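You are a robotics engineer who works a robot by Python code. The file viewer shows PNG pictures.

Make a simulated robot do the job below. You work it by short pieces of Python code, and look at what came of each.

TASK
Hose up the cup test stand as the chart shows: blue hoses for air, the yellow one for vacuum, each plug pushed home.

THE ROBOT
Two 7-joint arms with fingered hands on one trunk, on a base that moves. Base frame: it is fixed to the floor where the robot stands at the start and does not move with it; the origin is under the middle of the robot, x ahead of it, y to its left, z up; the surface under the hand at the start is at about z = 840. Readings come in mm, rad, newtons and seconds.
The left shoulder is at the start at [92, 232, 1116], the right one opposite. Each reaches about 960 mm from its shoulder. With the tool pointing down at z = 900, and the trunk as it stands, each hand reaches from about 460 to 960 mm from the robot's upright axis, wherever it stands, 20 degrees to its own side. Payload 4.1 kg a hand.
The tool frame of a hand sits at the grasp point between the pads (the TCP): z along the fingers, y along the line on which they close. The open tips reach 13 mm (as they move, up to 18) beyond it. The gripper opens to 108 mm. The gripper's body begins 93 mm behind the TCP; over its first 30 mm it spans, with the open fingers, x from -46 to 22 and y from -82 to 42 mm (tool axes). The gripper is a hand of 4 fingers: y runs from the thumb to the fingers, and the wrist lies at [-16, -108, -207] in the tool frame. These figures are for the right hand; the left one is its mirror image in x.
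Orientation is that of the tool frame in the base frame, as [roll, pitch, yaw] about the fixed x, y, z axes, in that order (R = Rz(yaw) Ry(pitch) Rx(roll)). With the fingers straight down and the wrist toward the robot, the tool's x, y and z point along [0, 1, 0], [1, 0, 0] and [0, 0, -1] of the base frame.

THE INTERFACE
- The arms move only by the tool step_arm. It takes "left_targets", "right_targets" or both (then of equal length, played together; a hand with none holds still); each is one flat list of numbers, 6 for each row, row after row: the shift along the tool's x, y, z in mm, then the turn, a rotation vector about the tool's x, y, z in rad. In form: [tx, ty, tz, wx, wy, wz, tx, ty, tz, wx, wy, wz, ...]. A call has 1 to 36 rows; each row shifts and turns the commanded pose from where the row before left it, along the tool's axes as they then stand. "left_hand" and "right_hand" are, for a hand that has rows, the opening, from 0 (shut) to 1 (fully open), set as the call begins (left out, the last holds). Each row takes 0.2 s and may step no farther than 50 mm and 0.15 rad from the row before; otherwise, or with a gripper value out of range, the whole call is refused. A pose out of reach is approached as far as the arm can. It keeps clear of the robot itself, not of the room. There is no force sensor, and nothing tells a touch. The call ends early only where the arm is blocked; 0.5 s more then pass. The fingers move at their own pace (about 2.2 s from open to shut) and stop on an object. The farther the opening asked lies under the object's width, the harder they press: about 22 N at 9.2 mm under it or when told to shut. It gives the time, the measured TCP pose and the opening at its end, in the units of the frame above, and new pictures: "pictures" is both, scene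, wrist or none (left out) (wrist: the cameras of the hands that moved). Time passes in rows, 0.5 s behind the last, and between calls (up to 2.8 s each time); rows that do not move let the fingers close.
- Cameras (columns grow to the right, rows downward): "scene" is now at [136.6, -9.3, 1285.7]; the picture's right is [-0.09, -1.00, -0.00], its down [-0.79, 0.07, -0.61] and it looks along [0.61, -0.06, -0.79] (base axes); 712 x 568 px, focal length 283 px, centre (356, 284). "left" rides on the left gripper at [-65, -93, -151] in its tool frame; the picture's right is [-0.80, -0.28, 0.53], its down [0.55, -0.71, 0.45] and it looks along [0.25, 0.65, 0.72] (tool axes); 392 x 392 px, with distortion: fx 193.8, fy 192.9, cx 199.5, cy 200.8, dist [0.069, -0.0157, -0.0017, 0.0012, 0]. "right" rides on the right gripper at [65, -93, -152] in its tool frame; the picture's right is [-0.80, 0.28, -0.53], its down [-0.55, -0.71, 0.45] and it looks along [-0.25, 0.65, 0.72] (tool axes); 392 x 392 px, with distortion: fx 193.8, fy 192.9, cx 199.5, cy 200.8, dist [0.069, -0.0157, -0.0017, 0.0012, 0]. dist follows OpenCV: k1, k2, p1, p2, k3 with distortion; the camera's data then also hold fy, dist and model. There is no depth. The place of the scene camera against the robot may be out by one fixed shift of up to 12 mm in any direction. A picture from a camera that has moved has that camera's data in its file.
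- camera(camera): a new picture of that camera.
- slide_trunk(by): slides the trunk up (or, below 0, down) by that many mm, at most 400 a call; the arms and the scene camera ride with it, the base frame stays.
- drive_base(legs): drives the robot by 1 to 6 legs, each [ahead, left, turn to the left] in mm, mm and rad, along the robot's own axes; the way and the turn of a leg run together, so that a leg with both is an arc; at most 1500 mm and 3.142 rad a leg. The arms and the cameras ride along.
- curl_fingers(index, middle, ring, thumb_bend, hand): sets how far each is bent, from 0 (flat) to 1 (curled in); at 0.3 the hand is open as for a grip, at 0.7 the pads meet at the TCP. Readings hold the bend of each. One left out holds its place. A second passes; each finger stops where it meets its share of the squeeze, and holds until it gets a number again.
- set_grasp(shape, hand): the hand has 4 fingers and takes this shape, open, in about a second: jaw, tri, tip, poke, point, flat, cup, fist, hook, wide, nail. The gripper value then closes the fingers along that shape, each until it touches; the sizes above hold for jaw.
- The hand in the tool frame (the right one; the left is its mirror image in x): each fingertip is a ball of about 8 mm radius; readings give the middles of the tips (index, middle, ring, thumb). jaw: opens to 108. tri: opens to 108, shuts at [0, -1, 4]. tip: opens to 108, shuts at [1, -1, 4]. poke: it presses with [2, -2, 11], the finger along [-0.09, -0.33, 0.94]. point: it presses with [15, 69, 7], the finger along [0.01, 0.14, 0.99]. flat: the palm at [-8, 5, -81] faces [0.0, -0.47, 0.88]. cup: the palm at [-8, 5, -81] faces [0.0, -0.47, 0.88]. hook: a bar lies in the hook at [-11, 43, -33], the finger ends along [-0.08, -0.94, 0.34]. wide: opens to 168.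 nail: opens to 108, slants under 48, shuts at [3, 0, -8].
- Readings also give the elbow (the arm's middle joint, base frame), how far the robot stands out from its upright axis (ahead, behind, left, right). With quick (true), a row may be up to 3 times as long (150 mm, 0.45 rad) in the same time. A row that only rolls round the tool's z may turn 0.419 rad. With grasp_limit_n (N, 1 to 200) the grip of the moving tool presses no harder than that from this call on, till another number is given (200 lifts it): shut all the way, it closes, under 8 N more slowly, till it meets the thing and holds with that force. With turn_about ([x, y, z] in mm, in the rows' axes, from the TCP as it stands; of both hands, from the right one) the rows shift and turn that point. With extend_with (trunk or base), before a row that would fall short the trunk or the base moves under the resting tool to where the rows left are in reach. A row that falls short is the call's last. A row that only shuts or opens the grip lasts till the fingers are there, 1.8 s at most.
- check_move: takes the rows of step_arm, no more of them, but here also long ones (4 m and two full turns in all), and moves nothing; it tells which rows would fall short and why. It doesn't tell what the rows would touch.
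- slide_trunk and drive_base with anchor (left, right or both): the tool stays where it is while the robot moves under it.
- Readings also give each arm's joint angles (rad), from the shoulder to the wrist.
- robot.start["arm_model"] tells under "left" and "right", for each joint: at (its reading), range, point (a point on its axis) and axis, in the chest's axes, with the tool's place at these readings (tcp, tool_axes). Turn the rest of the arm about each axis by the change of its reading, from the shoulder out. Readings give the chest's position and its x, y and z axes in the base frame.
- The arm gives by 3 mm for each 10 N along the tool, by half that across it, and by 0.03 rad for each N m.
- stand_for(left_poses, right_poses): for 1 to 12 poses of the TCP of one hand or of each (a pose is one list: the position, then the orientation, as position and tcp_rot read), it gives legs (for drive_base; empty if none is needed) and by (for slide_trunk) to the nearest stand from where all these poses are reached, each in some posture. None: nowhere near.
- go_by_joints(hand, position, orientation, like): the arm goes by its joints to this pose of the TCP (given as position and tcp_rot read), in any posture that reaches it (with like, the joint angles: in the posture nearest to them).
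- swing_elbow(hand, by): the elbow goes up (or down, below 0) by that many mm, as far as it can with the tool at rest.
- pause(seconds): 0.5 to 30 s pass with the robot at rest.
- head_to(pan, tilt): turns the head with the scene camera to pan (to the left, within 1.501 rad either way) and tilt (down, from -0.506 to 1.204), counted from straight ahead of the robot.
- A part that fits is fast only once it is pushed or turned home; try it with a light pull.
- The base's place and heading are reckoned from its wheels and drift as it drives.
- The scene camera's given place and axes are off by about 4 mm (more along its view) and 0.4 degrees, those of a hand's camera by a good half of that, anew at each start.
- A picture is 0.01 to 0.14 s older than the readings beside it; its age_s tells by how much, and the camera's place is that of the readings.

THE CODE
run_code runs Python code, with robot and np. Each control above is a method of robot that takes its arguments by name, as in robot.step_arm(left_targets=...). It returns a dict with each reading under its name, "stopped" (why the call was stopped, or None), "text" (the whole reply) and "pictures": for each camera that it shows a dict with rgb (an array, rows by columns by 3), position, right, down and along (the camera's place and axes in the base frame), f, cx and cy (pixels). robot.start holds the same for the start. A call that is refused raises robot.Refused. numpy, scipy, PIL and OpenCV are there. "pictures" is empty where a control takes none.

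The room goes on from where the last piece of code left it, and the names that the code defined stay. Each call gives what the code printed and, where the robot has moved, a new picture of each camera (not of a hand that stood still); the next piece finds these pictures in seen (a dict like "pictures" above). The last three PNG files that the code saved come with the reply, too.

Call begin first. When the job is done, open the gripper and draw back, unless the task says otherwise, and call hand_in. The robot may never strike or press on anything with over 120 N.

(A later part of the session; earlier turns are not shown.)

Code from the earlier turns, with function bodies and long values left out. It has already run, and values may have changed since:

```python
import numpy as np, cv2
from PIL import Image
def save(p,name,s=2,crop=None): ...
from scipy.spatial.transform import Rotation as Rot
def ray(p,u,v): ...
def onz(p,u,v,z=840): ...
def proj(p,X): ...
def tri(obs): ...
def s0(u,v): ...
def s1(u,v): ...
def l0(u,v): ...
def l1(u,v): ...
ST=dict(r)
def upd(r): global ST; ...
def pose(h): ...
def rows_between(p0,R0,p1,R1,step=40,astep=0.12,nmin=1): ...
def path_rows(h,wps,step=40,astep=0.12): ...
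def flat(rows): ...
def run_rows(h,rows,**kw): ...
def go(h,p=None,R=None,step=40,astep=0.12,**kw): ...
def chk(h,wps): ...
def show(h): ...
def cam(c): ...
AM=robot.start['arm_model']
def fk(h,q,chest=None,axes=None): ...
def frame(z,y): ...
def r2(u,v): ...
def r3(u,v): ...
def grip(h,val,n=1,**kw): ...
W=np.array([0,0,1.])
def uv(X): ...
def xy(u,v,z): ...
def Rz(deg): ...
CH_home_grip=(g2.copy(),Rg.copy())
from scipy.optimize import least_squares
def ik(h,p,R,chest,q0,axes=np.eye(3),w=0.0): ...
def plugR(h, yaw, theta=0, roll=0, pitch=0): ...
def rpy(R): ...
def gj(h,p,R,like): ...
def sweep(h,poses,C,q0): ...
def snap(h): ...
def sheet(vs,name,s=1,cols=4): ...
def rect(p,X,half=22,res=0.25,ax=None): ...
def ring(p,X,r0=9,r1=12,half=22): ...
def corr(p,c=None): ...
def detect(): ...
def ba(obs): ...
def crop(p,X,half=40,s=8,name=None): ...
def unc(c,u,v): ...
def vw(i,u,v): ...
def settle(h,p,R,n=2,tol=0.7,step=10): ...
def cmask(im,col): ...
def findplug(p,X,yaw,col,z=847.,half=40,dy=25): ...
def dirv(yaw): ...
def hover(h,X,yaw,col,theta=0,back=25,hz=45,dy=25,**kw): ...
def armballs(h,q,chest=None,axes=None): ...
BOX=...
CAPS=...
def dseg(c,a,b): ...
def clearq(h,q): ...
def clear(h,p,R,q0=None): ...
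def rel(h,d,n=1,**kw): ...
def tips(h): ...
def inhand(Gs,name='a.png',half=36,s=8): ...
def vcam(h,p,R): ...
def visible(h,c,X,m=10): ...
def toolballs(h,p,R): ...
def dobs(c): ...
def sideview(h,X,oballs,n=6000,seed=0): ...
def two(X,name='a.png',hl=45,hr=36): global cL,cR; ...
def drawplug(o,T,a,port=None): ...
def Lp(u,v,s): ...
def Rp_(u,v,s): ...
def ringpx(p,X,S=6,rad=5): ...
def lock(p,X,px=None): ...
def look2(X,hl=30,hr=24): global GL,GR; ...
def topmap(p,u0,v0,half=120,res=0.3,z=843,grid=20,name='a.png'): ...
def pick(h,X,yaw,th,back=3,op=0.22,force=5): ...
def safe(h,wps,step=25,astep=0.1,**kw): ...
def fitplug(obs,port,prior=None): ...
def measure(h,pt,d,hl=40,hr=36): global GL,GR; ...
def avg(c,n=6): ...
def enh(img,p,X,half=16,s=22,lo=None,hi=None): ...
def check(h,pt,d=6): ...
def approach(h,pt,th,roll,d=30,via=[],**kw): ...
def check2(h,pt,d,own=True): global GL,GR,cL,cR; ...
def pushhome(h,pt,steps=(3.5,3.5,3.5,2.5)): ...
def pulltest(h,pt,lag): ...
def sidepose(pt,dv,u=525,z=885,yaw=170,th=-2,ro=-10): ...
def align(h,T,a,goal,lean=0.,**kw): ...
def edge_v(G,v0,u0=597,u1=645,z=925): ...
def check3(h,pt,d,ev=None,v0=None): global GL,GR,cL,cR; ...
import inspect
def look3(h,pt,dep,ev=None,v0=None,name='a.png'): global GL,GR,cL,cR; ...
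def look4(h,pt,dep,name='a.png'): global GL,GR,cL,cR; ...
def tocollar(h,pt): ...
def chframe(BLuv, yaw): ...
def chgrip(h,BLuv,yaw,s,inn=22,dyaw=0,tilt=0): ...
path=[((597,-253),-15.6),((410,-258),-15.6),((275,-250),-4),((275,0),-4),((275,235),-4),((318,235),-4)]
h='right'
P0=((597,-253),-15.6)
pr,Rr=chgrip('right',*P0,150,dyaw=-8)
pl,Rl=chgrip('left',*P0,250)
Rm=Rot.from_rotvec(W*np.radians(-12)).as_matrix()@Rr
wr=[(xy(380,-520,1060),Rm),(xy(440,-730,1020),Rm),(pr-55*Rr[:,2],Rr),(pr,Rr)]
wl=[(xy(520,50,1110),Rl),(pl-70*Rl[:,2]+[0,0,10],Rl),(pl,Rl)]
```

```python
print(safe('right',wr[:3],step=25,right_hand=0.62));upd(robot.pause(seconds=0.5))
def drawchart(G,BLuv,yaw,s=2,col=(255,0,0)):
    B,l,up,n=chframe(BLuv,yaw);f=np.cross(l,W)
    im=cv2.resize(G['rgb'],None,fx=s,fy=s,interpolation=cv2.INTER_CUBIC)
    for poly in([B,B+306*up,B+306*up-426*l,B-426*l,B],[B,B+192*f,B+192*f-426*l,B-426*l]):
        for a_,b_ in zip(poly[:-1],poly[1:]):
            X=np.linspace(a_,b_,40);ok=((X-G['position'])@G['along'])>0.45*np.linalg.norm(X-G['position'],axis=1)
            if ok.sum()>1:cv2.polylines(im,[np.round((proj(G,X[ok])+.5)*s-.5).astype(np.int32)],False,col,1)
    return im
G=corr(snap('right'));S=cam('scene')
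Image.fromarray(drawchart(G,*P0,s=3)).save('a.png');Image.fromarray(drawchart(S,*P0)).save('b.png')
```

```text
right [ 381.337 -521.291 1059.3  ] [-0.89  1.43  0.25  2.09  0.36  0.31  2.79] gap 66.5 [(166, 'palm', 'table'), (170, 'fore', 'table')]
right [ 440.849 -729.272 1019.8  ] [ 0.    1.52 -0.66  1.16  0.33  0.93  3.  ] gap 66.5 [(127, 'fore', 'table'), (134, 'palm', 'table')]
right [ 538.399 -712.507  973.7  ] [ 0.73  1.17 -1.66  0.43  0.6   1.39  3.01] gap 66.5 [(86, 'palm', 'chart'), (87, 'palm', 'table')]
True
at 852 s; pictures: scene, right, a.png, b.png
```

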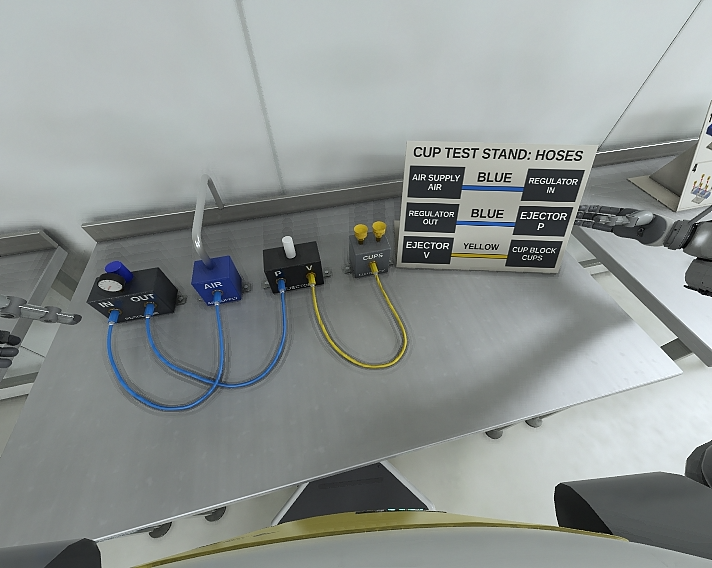

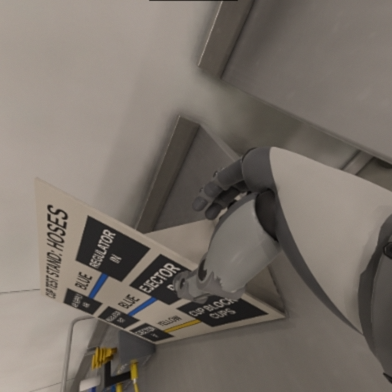

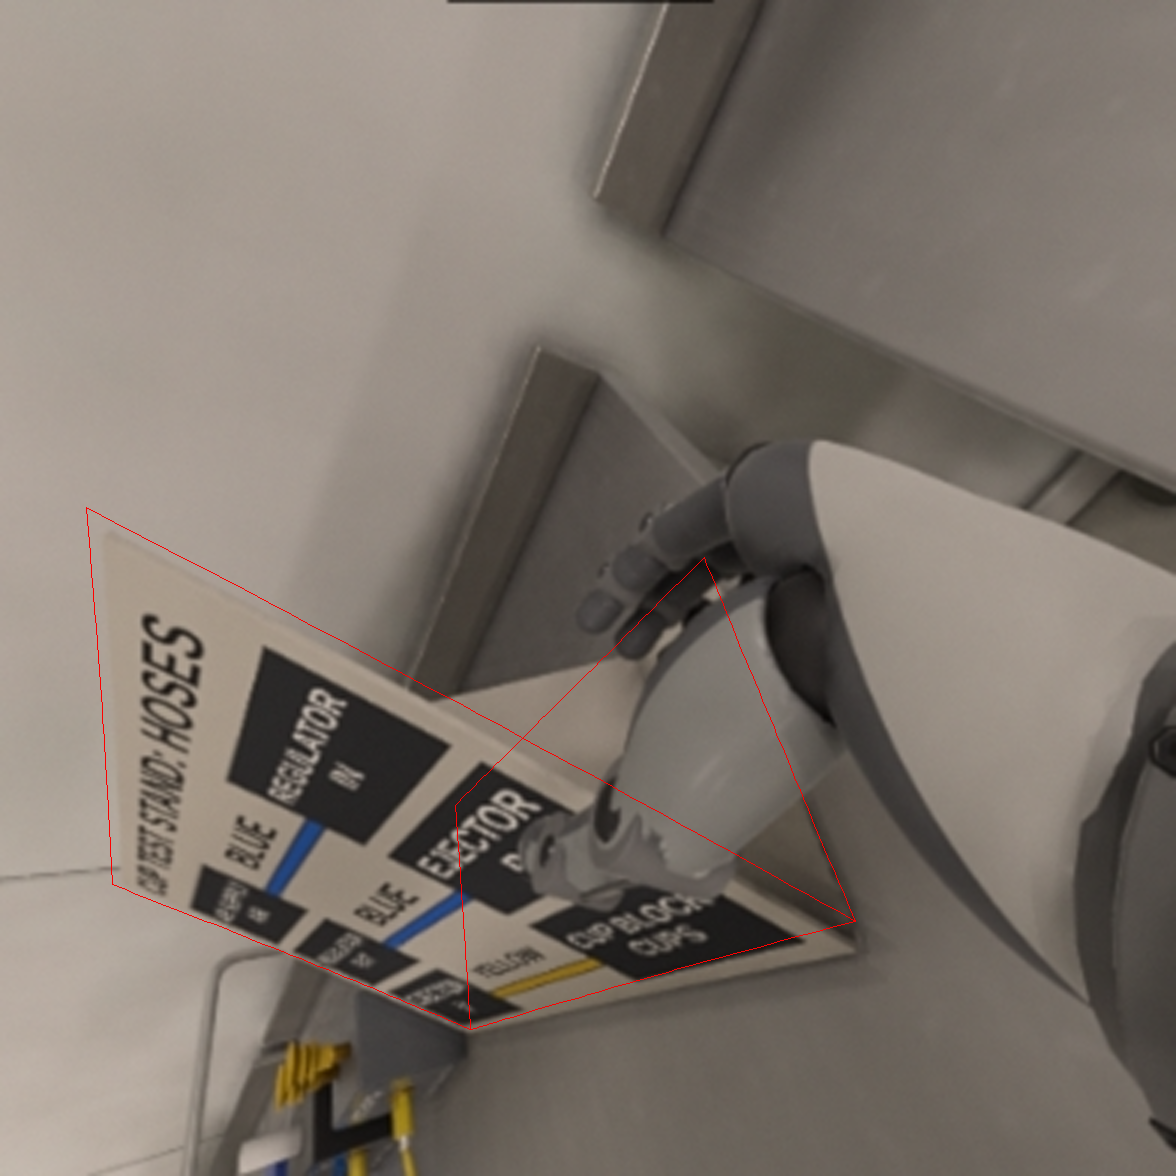

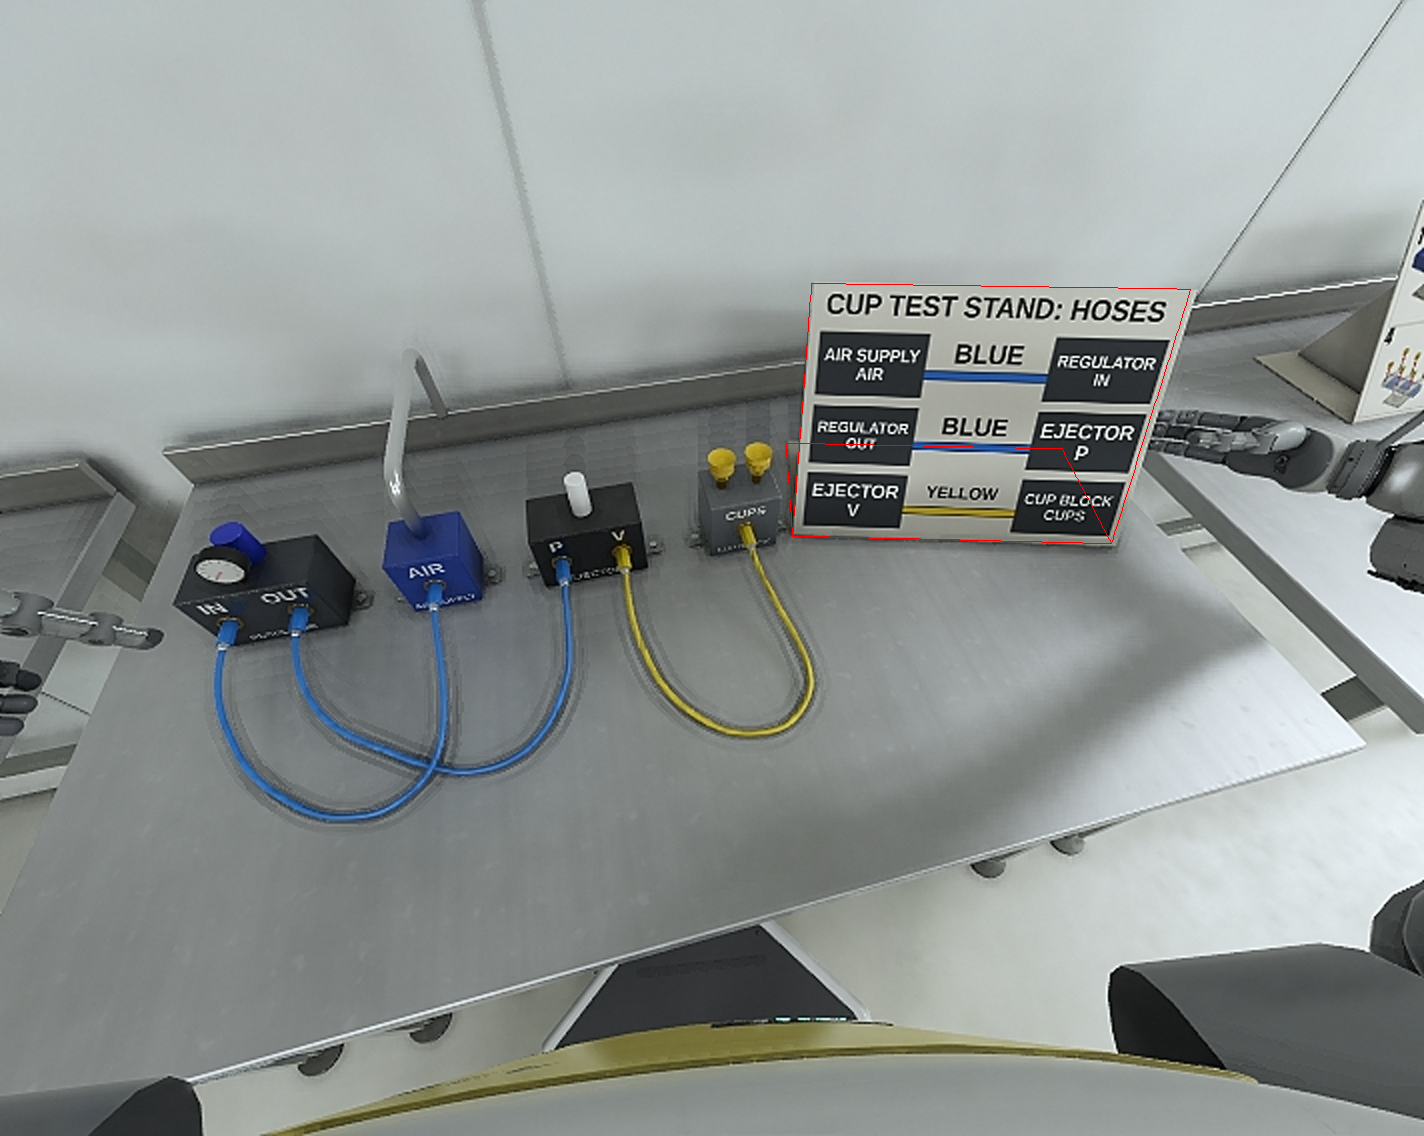

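```python
def corners(x,H=306,Wd=426):
    B,l,up,n=chframe(x[:2],x[2]);return dict(BL=B,BR=B-Wd*l,TL=B+H*up,TR=B+H*up-Wd*l)
def fitchart(obs,x0,H=None):
    def f(x):
        c=corners(x,x[3] if H is None else H,x[4] if H is None else CW);return np.ravel([(proj(G_,c[k])[0]-((np.array(px)+.5)/s-.5))*w for G_,k,px,s,w in obs])
    s_=least_squares(f,np.r_[x0,306,426] if H is None else np.r_[x0]);print(s_.x.round(1),s_.fun.round(1));return s_.x
obs=[(G,'TR',(105,533),3,1),(G,'BR',(858,952),3,1),(G,'TL',(122,880),3,1),(G,'BL',(472,1032),3,1),(S,'TL',(814,283),2,.6),(S,'TR',(1196,291),2,.6),(S,'BR',(1116,546),2,.6),(S,'BL',(793,537),2,.6)]
x=fitchart(obs,[597,-253,-15.6])
print({k:uv(v).round() for k,v in corners(x,x[3],x[4]).items()})
```

```text
[ 598.4 -255.   -17.   299.9  422.8] [-1.5  1.1  1.2 -1.8 -0.4  1.1 -0.4 -1.9  0.3  1.6 -0.6  2.3 -1.1  0.6  0.1 -0.7]
{'BL': array([ 598., -255.,  843.]), 'BR': array([ 475., -659.,  843.]), 'TL': array([ 738., -298., 1105.]), 'TR': array([ 615., -702., 1105.])}
at 852 s; pictures: none, as the robot has not moved
```

```python
P0=((598.4,-255),-17.)
CHART={k:uv(v) for k,v in corners([598.4,-255,-17]).items()}
pl,Rl=chgrip('left',*P0,252,inn=28,tilt=25);print(uv(pl),uv(Rl[:,2]))
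Rm=Rot.from_rotvec(W*np.radians(-10)).as_matrix()@Rl
wl=[(xy(470,250,1130),Rot.from_matrix(pose('left')[1]).__class__.from_matrix(pose('left')[1]).as_matrix()),(xy(520,50,1130),Rl),(xy(630,-100,1130),Rl),(pl-75*Rl[:,2],Rl)]
t=chk('left',wl+[(pl,Rl)]);print(t[:300]);print([clear('left',*w) for w in wl+[(pl,Rl)]])
if t.startswith('every'):
    print(safe('left',wl,step=25,left_hand=0.62));upd(robot.pause(seconds=0.5))
    G=corr(snap('left'));Image.fromarray(drawchart(G,*P0,s=3)).save('a.png')
```

```text
[ 709.486 -318.242 1062.02 ] [-0.462 -0.806 -0.369]
every row is in reach
left fingertips at the last pose, as now bent (base frame): [[804.0, -226.0, 1034.0], [798.0, -216.0, 1018.0], [792.0, -204.0, 1005.0], [693.0, -200.0, 1081.0]]
[([(234, 'palm', 'gauge'), (251, 'palm', 'pipe2'), (254, 'palm', 'pipe1')], np.float64(0.0), np.float64(0.28)), ([(115, 'palm', 'pipe2'), (123, 'palm', 'pipe1'), (146, 'palm', 'pipe2')], np.float64(0.0), np.float64(0.49)), ([(134, 'palm', 'sil'), (146, 'fore', 'pipe2'), (154, 'fore', 'pipe2')], np.float64(0.0), np.float64(0.8)), ([(82, 'palm', 'wall'), (92, 'palm', 'chart'), (96, 'fore', 'wall')], np.float64(0.0), np.float64(0.55)), ([(26, 'palm', 'chart'), (49, 'palm', 'chart'), (98, 'flange', 'chart')], np.float64(0.0), np.float64(0.59))]
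left [ 470.472  248.995 1127.4  ] [ 2.05  1.59 -1.84  2.24 -1.44  1.6  -0.36] gap 66.8 [(236, 'palm', 'gauge'), (253, 'palm', 'pipe2')]
left [ 520.554   50.31  1130.8  ] [ 1.32  1.5  -1.51  2.05 -0.69  0.49 -2.41] gap 66.8 [(120, 'palm', 'pipe2'), (127, 'palm', 'pipe1')]
left [ 629.665 -100.474 1130.3  ] [ 1.52  1.02 -1.6   1.61 -0.68  0.48 -2.29] gap 67.0 [(137, 'palm', 'sil'), (146, 'fore', 'pipe2')]
left [ 745.297 -257.692 1089.2  ] [ 1.5   0.44 -1.56  0.8  -0.53  0.69 -2.49] gap 67.0 [(84, 'palm', 'wall'), (93, 'palm', 'chart')]
True
at 864 s; pictures: scene, left, a.png
```

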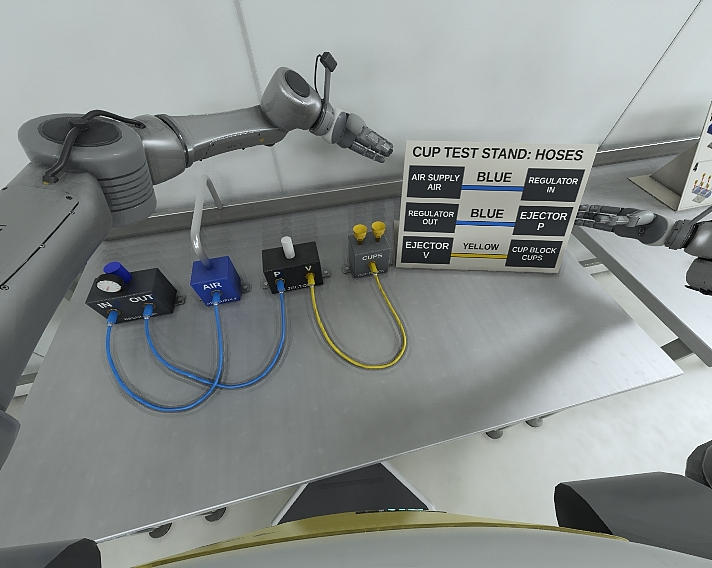

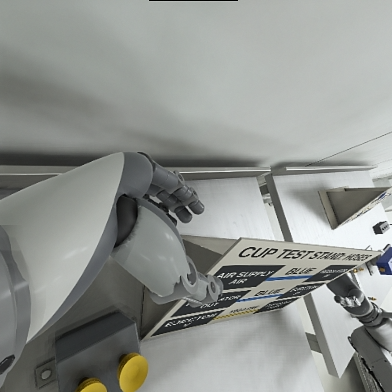

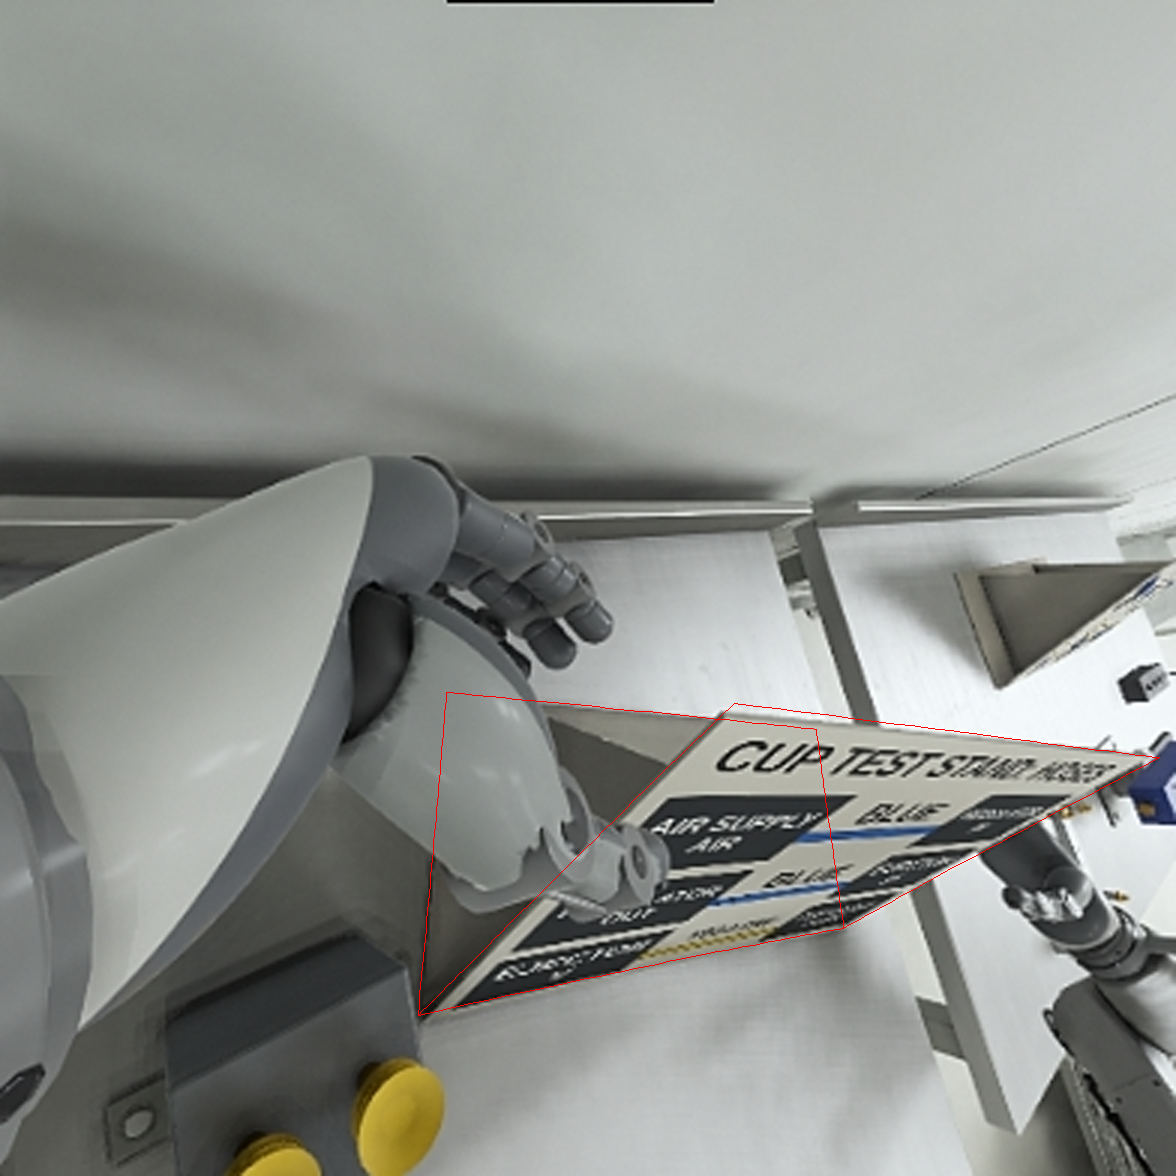

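```python
pr,Rr=chgrip('right',*P0,150,inn=25,dyaw=-6)
print(chk('right',[(pr-50*Rr[:,2],Rr),(pr,Rr)])[:200])
print(safe('right',[(pr-50*Rr[:,2],Rr),(pr,Rr)],step=12))
print(safe('left',[(pl,Rl)],step=12))
r=upd(robot.step_arm(left_targets=[0.]*6*8,right_targets=[0.]*6*8,left_hand=0.0,right_hand=0.0,grasp_limit_n=18))
print(tips('left'));print(tips('right'));show('left');show('right')
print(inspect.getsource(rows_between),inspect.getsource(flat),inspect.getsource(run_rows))
```

```text
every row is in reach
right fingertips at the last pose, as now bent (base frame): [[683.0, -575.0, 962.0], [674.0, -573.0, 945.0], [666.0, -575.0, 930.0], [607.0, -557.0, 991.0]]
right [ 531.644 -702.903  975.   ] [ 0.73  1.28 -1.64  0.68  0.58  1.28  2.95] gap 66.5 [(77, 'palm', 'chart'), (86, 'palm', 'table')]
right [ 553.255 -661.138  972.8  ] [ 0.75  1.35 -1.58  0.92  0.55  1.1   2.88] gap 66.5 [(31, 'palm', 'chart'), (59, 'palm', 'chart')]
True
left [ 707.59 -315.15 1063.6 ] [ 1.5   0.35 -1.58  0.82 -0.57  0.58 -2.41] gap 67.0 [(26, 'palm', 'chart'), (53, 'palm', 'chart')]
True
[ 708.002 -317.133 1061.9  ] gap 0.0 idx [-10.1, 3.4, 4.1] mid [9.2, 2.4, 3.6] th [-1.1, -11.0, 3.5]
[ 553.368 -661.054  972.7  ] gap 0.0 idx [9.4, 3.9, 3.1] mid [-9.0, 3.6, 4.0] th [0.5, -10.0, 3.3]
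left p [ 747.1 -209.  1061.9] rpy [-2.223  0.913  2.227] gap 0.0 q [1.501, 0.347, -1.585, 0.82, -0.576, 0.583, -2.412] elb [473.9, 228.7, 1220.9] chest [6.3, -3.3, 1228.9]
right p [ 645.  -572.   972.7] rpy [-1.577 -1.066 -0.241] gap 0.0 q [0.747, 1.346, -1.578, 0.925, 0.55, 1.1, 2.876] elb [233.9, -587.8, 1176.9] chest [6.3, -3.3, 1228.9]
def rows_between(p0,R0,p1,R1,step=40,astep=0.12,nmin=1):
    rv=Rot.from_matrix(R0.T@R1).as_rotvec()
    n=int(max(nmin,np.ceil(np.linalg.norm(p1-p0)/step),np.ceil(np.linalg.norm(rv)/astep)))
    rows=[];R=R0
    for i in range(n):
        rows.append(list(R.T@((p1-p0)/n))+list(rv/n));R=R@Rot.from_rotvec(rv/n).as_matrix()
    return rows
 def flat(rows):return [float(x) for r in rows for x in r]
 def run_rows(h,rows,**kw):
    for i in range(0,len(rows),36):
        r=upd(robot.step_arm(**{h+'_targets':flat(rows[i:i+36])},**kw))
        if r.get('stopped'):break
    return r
at 875 s; pictures: scene, right, left
```

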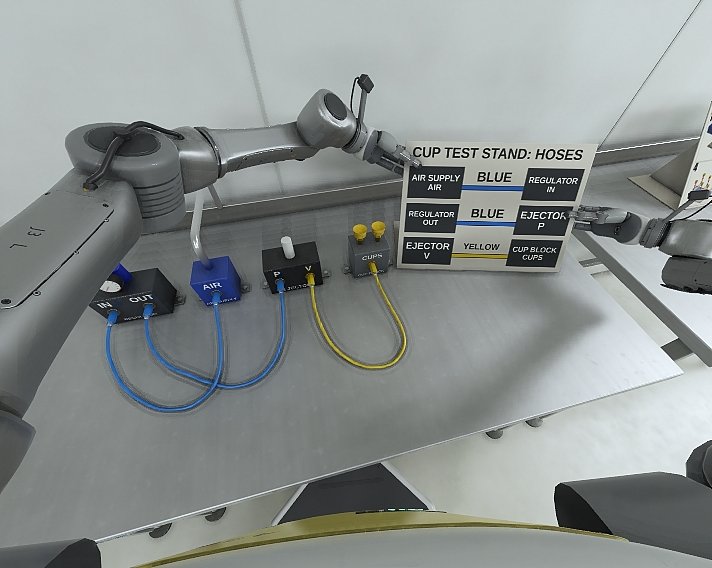

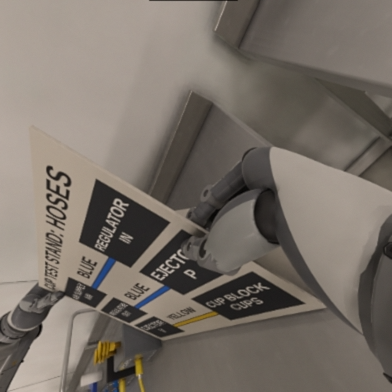

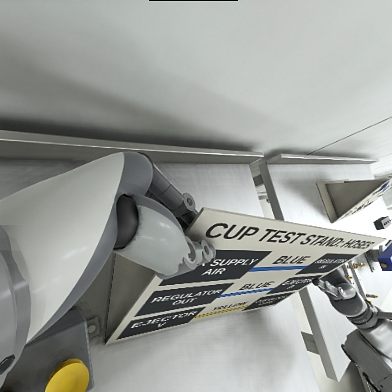

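```python
CHP=np.array([598.4,-255,-17.])
def chrows(goals,step=8,hands=('left','right'),start=None):
    c=np.array(CHP if start is None else start,float);B0=xy(c[0],c[1],843);y0=c[2];seq=[]
    for g_ in goals:
        g_=np.array(g_,float);n=int(max(1,np.ceil(max(np.hypot(*(g_-c)[:2]),np.radians(abs(g_[2]-c[2]))*426)/step)))
        seq+=[c+(g_-c)*(i+1)/n for i in range(n)];c=g_
    out={}
    for h in hands:
        p0,R0=pose(h);p,R=p0,R0;rows=[]
        for c in seq:
            dR=Rot.from_rotvec(W*np.radians(c[2]-y0)).as_matrix();p1=xy(c[0],c[1],843)+dR@(p0-B0);R1=dR@R0
            rows.append(list(R.T@(p1-p))+list(Rot.from_matrix(R.T@R1).as_rotvec()));p,R=p1,R1
        out[h]=rows
    return out
def chcheck(goals,hands=('left','right')):
    rows=chrows(goals,step=40,hands=hands);return robot.check_move(**{h+'_targets':flat(rows[h]) for h in hands})['text']
def chmove(goal,step=8,hands=('left','right')):
    global CHP,CHART
    rows=chrows([goal],step,hands);n=len(rows[hands[0]])
    for i in range(0,n,36):
        r=upd(robot.step_arm(**{h+'_targets':flat(rows[h][i:i+36]) for h in hands}))
        if r.get('stopped') or 'short' in r['text']:print(r['text'][:600]);return False
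    CHP=np.array(goal,float);CHART={k:uv(v) for k,v in corners(CHP).items()}
    ch=CHART;CHART=None
    for h in hands:print(h,uv(pose(h)[0]).round(),np.array(ST[h+'_joint angles']).round(2),clearq(h,ST[h+'_joint angles'])[:2])
    CHART=ch;return True
print(chcheck([(540,-262,-17),(410,-262,-16),(290,-255,-4),(290,0,-4),(290,235,-4),(318,235,-4)])[:600])
print(chmove((540,-262,-17),step=5))
S=cam('scene');Image.fromarray(drawchart(S,CHP[:2],CHP[2])).save('a.png')
```

```text
every row is in reach
left fingertips at the last pose, as now bent (base frame): [[412.0, 255.0, 1068.0], [403.0, 263.0, 1052.0], [395.0, 273.0, 1039.0], [396.0, 259.0, 1067.0]]
right fingertips at the last pose, as now bent (base frame): [[396.0, -112.0, 978.0], [388.0, -110.0, 963.0], [379.0, -114.0, 947.0], [380.0, -111.0, 978.0]]
left [ 649. -323. 1062.] [ 1.54  0.42 -1.67  1.1  -0.65  0.39 -2.25] [(77, 'palm', 'cups'), (93, 'palm', 'cups')]
right [ 497. -667.  972.] [ 0.62  1.45 -1.52  1.06  0.58  1.11  2.78] [(78, 'palm', 'table'), (82, 'fore', 'table')]
True
at 878 s; pictures: scene, right, left, a.png
```

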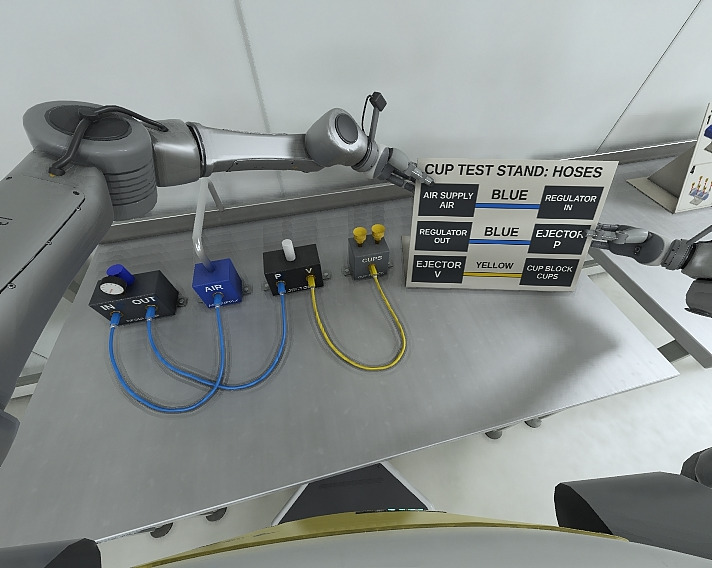

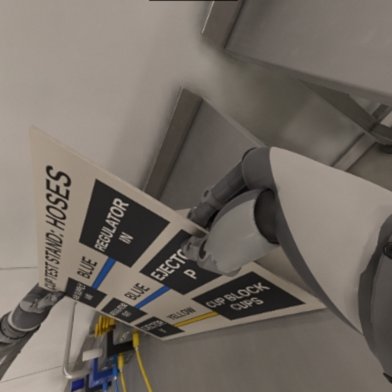

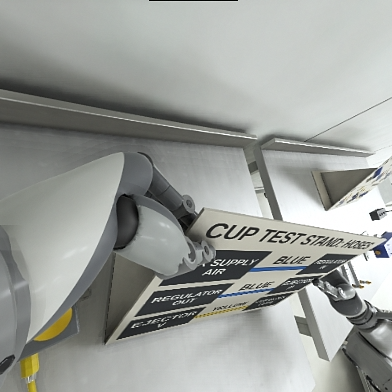

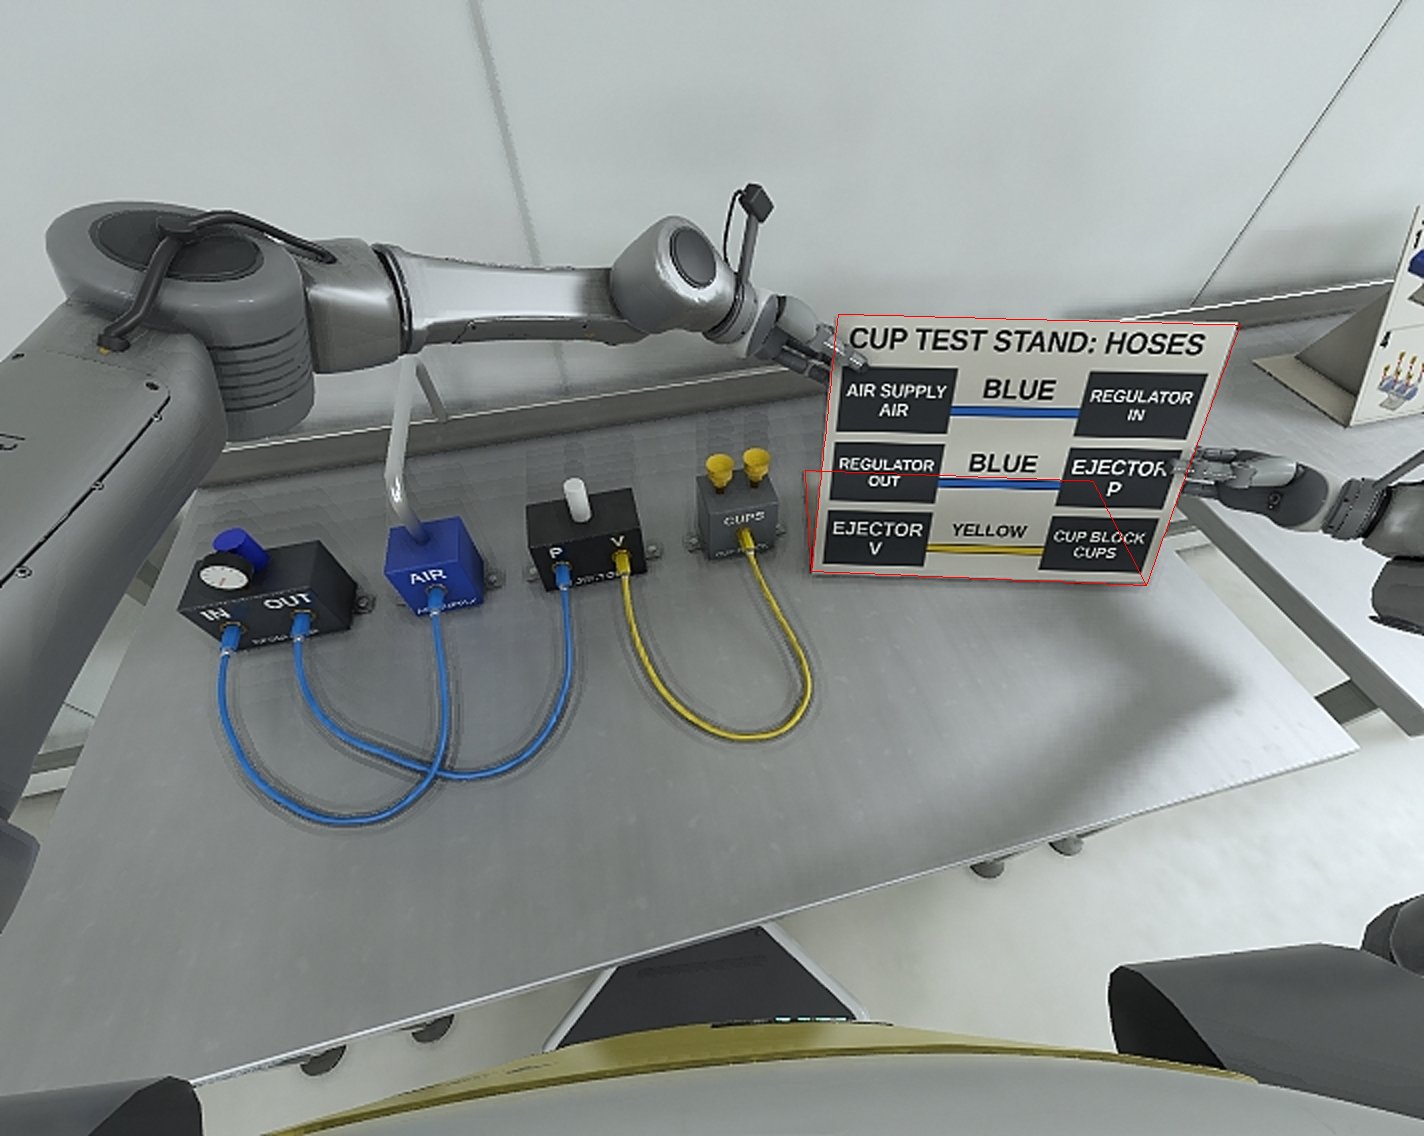

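```python
print(chmove((400,-262,-15),step=7))
for u in(260,235,215):
    for yw in (-4,0):
        print(u,yw,chcheck([(u,-262,yw),(u,0,yw),(u,235,yw),(318,235,-4)])[:170].replace('\n',' '))
S=cam('scene');Image.fromarray(drawchart(S,CHP[:2],CHP[2])).save('a.png')
```

```text
left [ 511. -319. 1062.] [ 1.87  0.46 -2.06  1.63 -0.72 -0.1  -1.78] [(68, 'palm', 'cups'), (106, 'palm', 'cups')]
right [ 370. -669.  972.] [ 0.39  1.65 -1.5   1.3   0.65  1.22  2.58] [(78, 'palm', 'table'), (92, 'fore', 'table')]
True
260 -4 every row is in reach left fingertips at the last pose, as now bent (base frame): [[411.0, 256.0, 1066.0], [403.0, 263.0, 1053.0], [395.0, 274.0, 1039.0], [396.0, 259.0, 
260 0 left hand would fall short: row 11, 12 (row 11: joint 4 at its end (1 is at the shoulder); short by 33.0 mm and 0.0 rad; another posture of the arm reaches the last pose;
235 -4 left hand would fall short: row 11, 12, 13, 14, 15, 16, 17, 18 (row 11: joint 4 at its end (1 is at the shoulder); short by 32.0 mm and 0.0 rad; another posture of the ar
235 0 left hand would fall short: row 10, 11, 12, 13, 14, 15, 16, 17, 18 (row 10: joint 4 at its end (1 is at the shoulder); short by 32.0 mm and 0.0 rad; another posture of th
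215 -4 left hand would fall short: row 9, 10, 11, 12, 13, 14, 15, 16, 17, 18 (row 9: joint 3, 4 at its end (1 is at the shoulder); short by 14.0 mm and 0.0 rad; another posture 
215 0 left hand would fall short: row 9, 10, 11, 12, 13, 14, 15, 16, 17, 18 (row 9: joint 3, 4 at its end (1 is at the shoulder); short by 37.0 mm and 0.0 rad; another posture
at 882 s; pictures: scene, right, left, a.png
```

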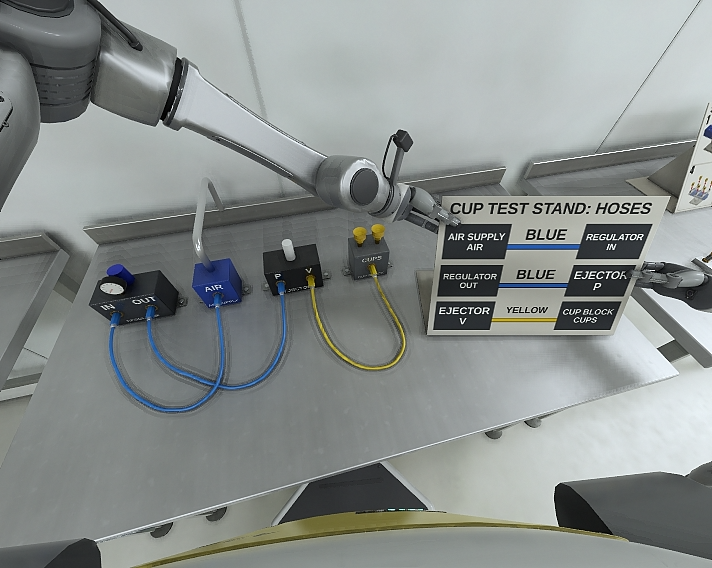

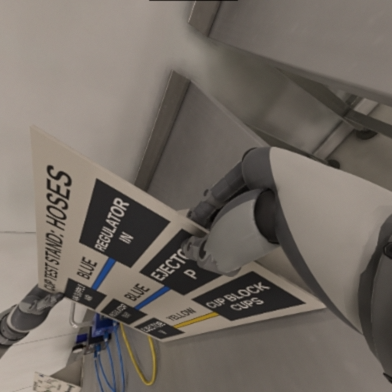

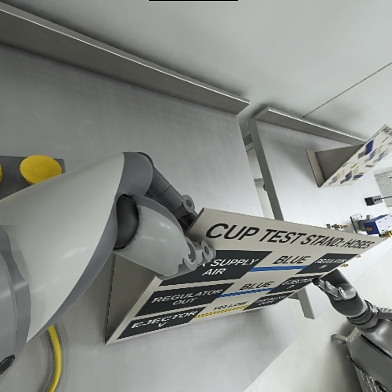

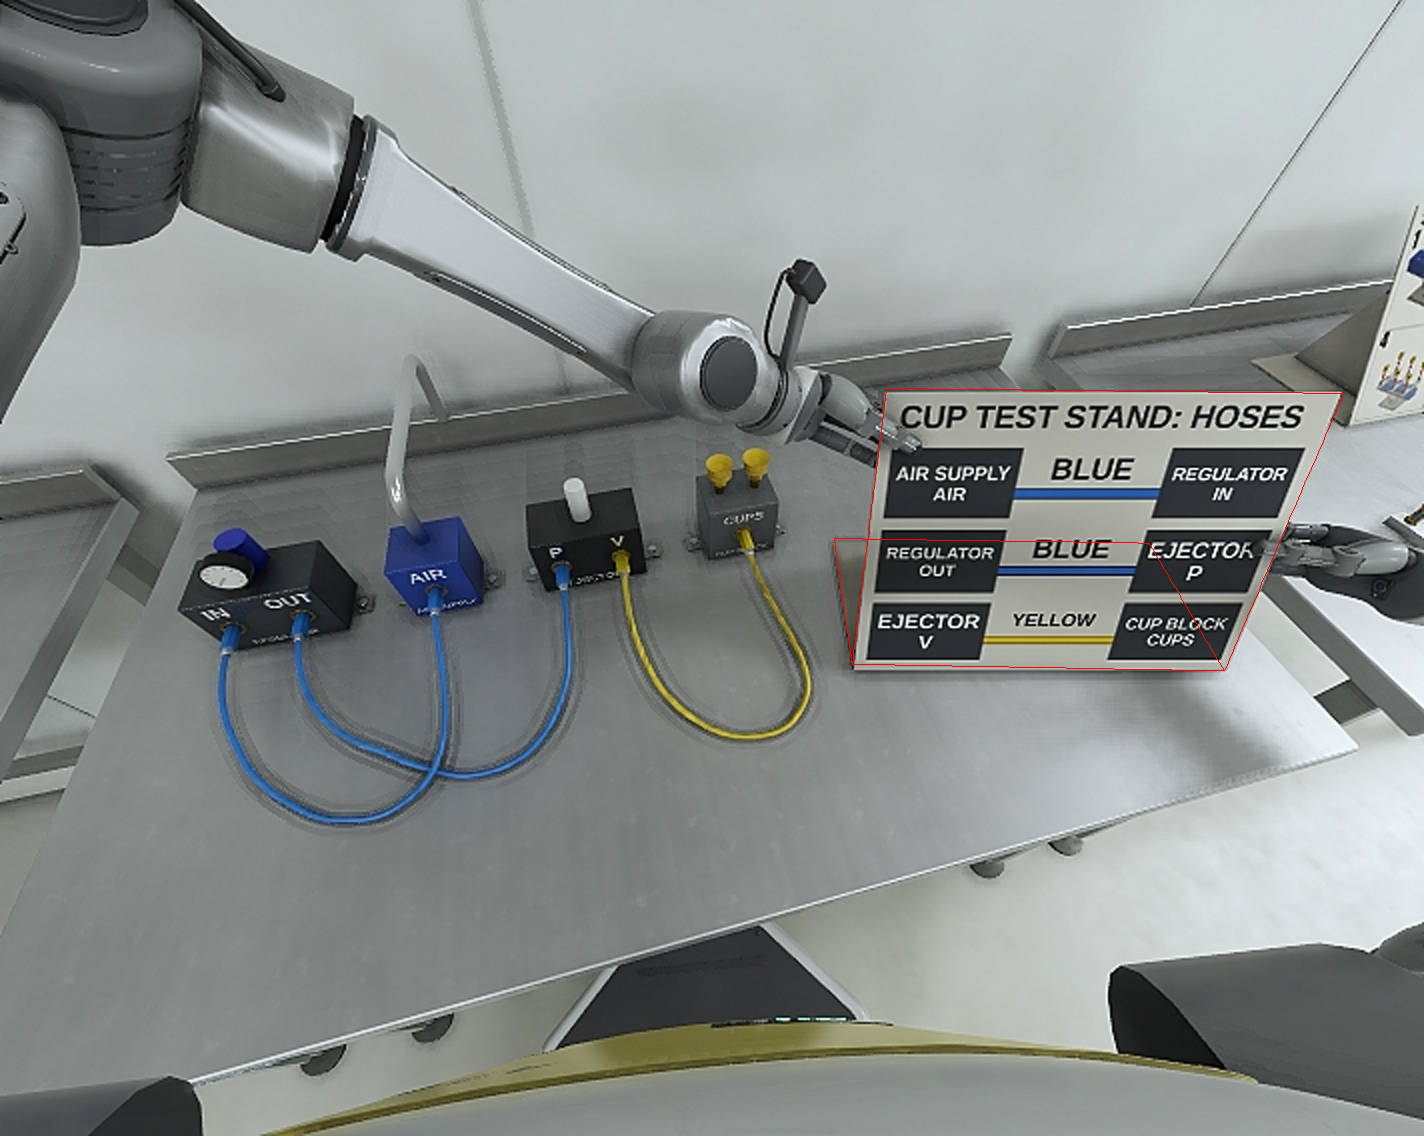

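```python
print(chmove((275,-262,-4),step=7))
r=upd(robot.slide_trunk(by=110,anchor='both'));print(r['stopped']);show('left');show('right')
for u in(260,235,215):
    for yw in (-4,0):
        print(u,yw,chcheck([(u,-262,yw),(u,0,yw),(u,235,yw),(318,235,-4)])[:170].replace('\n',' '))
S=cam('scene');Image.fromarray(drawchart(S,CHP[:2],CHP[2])).save('a.png')
```

```text
left [ 396. -296. 1063.] [ 2.29  0.24 -2.35  2.12 -0.31 -0.71 -1.65] [(156, 'palm', 'cups'), (185, 'palm', 'cup')]
right [ 323. -666.  973.] [ 0.39  1.62 -1.53  1.15  0.49  1.45  2.61] [(78, 'palm', 'table'), (99, 'palm', 'table')]
True
None
left p [ 435.4 -234.8 1063.1] rpy [-2.218  0.916  2.456] gap 0.0 q [2.065, 0.08, -2.429, 2.0, -0.342, -0.862, -1.679] elb [428.2, 84.3, 1484.5] chest [5.0, -4.9, 1336.6]
right p [ 418.  -610.7  972.8] rpy [-1.57  -1.067 -0.025] gap 0.9 q [0.342, 1.335, -1.573, 0.798, 0.524, 1.546, 2.566] elb [150.4, -599.0, 1228.6] chest [5.0, -4.9, 1336.6]
260 -4 every row is in reach left fingertips at the last pose, as now bent (base frame): [[409.0, 256.0, 1068.0], [400.0, 263.0, 1053.0], [393.0, 273.0, 1042.0], [395.0, 259.0, 
260 0 every row is in reach left fingertips at the last pose, as now bent (base frame): [[410.0, 256.0, 1068.0], [401.0, 263.0, 1053.0], [393.0, 273.0, 1041.0], [395.0, 258.0, 
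235 -4 every row is in reach left fingertips at the last pose, as now bent (base frame): [[409.0, 256.0, 1068.0], [400.0, 264.0, 1053.0], [393.0, 274.0, 1042.0], [395.0, 259.0, 
235 0 every row is in reach left fingertips at the last pose, as now bent (base frame): [[410.0, 256.0, 1068.0], [400.0, 263.0, 1053.0], [393.0, 273.0, 1041.0], [395.0, 259.0, 
215 -4 every row is in reach left fingertips at the last pose, as now bent (base frame): [[409.0, 256.0, 1068.0], [400.0, 264.0, 1053.0], [393.0, 274.0, 1041.0], [395.0, 259.0, 
215 0 left hand would fall short: row 9 (row 9: joint 3, 4 at its end (1 is at the shoulder); short by 26.0 mm and 0.0 rad; another posture of the arm reaches the last pose; wi
at 889 s; pictures: scene, right, left, a.png
```

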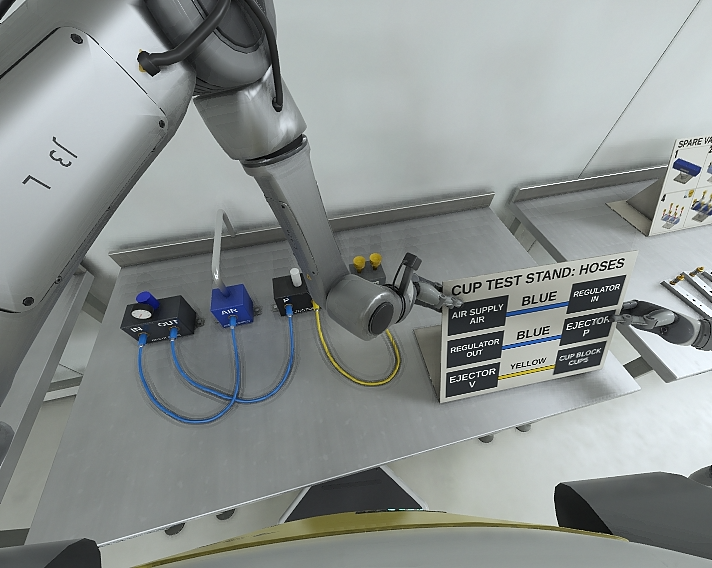

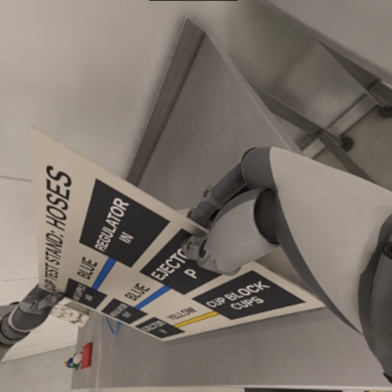

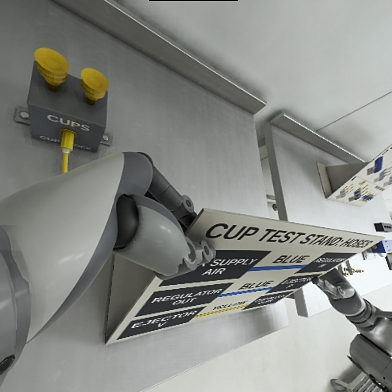

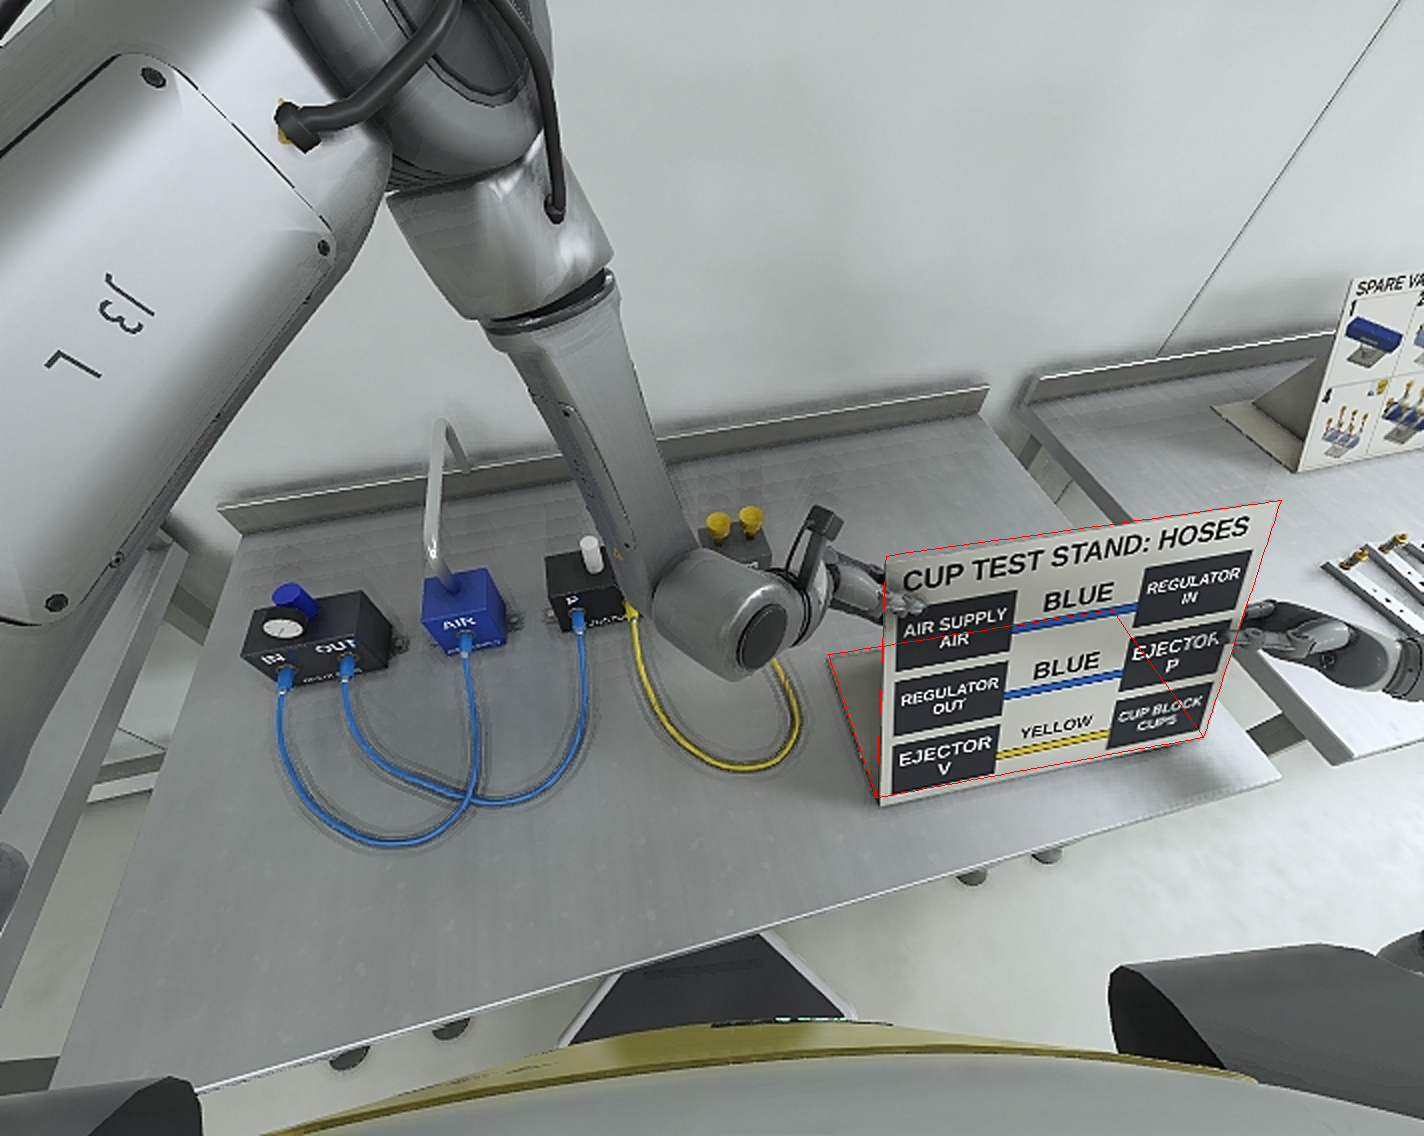

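```python
print(chcheck([(232,-262,-3),(232,235,-3)])[:60])
print(chmove((232,-262,-3),step=7))
print(chmove((232,-130,-3),step=6))
Sa_=cam('scene')
print(chmove((232,-40,-3),step=6))
S=cam('scene');Image.fromarray(np.hstack([drawchart(Sa_,(232,-130),-3)[450:1050,300:1150],drawchart(S,CHP[:2],CHP[2])[450:1050,300:1150]])).save('a.png')
```

```text
every row is in reach
left fingertips at the last pose, as n
left [ 353. -295. 1063.] [ 1.95  0.11 -2.31  2.11 -0.18 -0.98 -1.94] [(195, 'palm', 'cups'), (204, 'palm', 'table')]
right [ 287. -666.  971.] [ 0.28  1.36 -1.57  0.83  0.52  1.58  2.51] [(78, 'palm', 'table'), (100, 'palm', 'table')]
True
left [ 354. -162. 1064.] [ 1.69  0.48 -2.38  2.38 -0.42 -1.09 -2.25] [(203, 'palm', 'table'), (204, 'palm', 'cups')]
right [ 285. -534.  971.] [ 0.2   1.58 -1.48  1.55  0.55  1.14  2.26] [(77, 'palm', 'table'), (97, 'palm', 'table')]
True
left [ 351.  -71. 1064.] [ 1.55  0.77 -2.46  2.47 -0.65 -1.02 -2.4 ] [(205, 'palm', 'table'), (214, 'palm', 'sil')]
right [ 285. -444.  972.] [ 0.17  1.6  -1.46  1.85  0.64  0.92  2.06] [(78, 'palm', 'table'), (98, 'palm', 'table')]
True
at 899 s; pictures: scene, right, left, a.png
```

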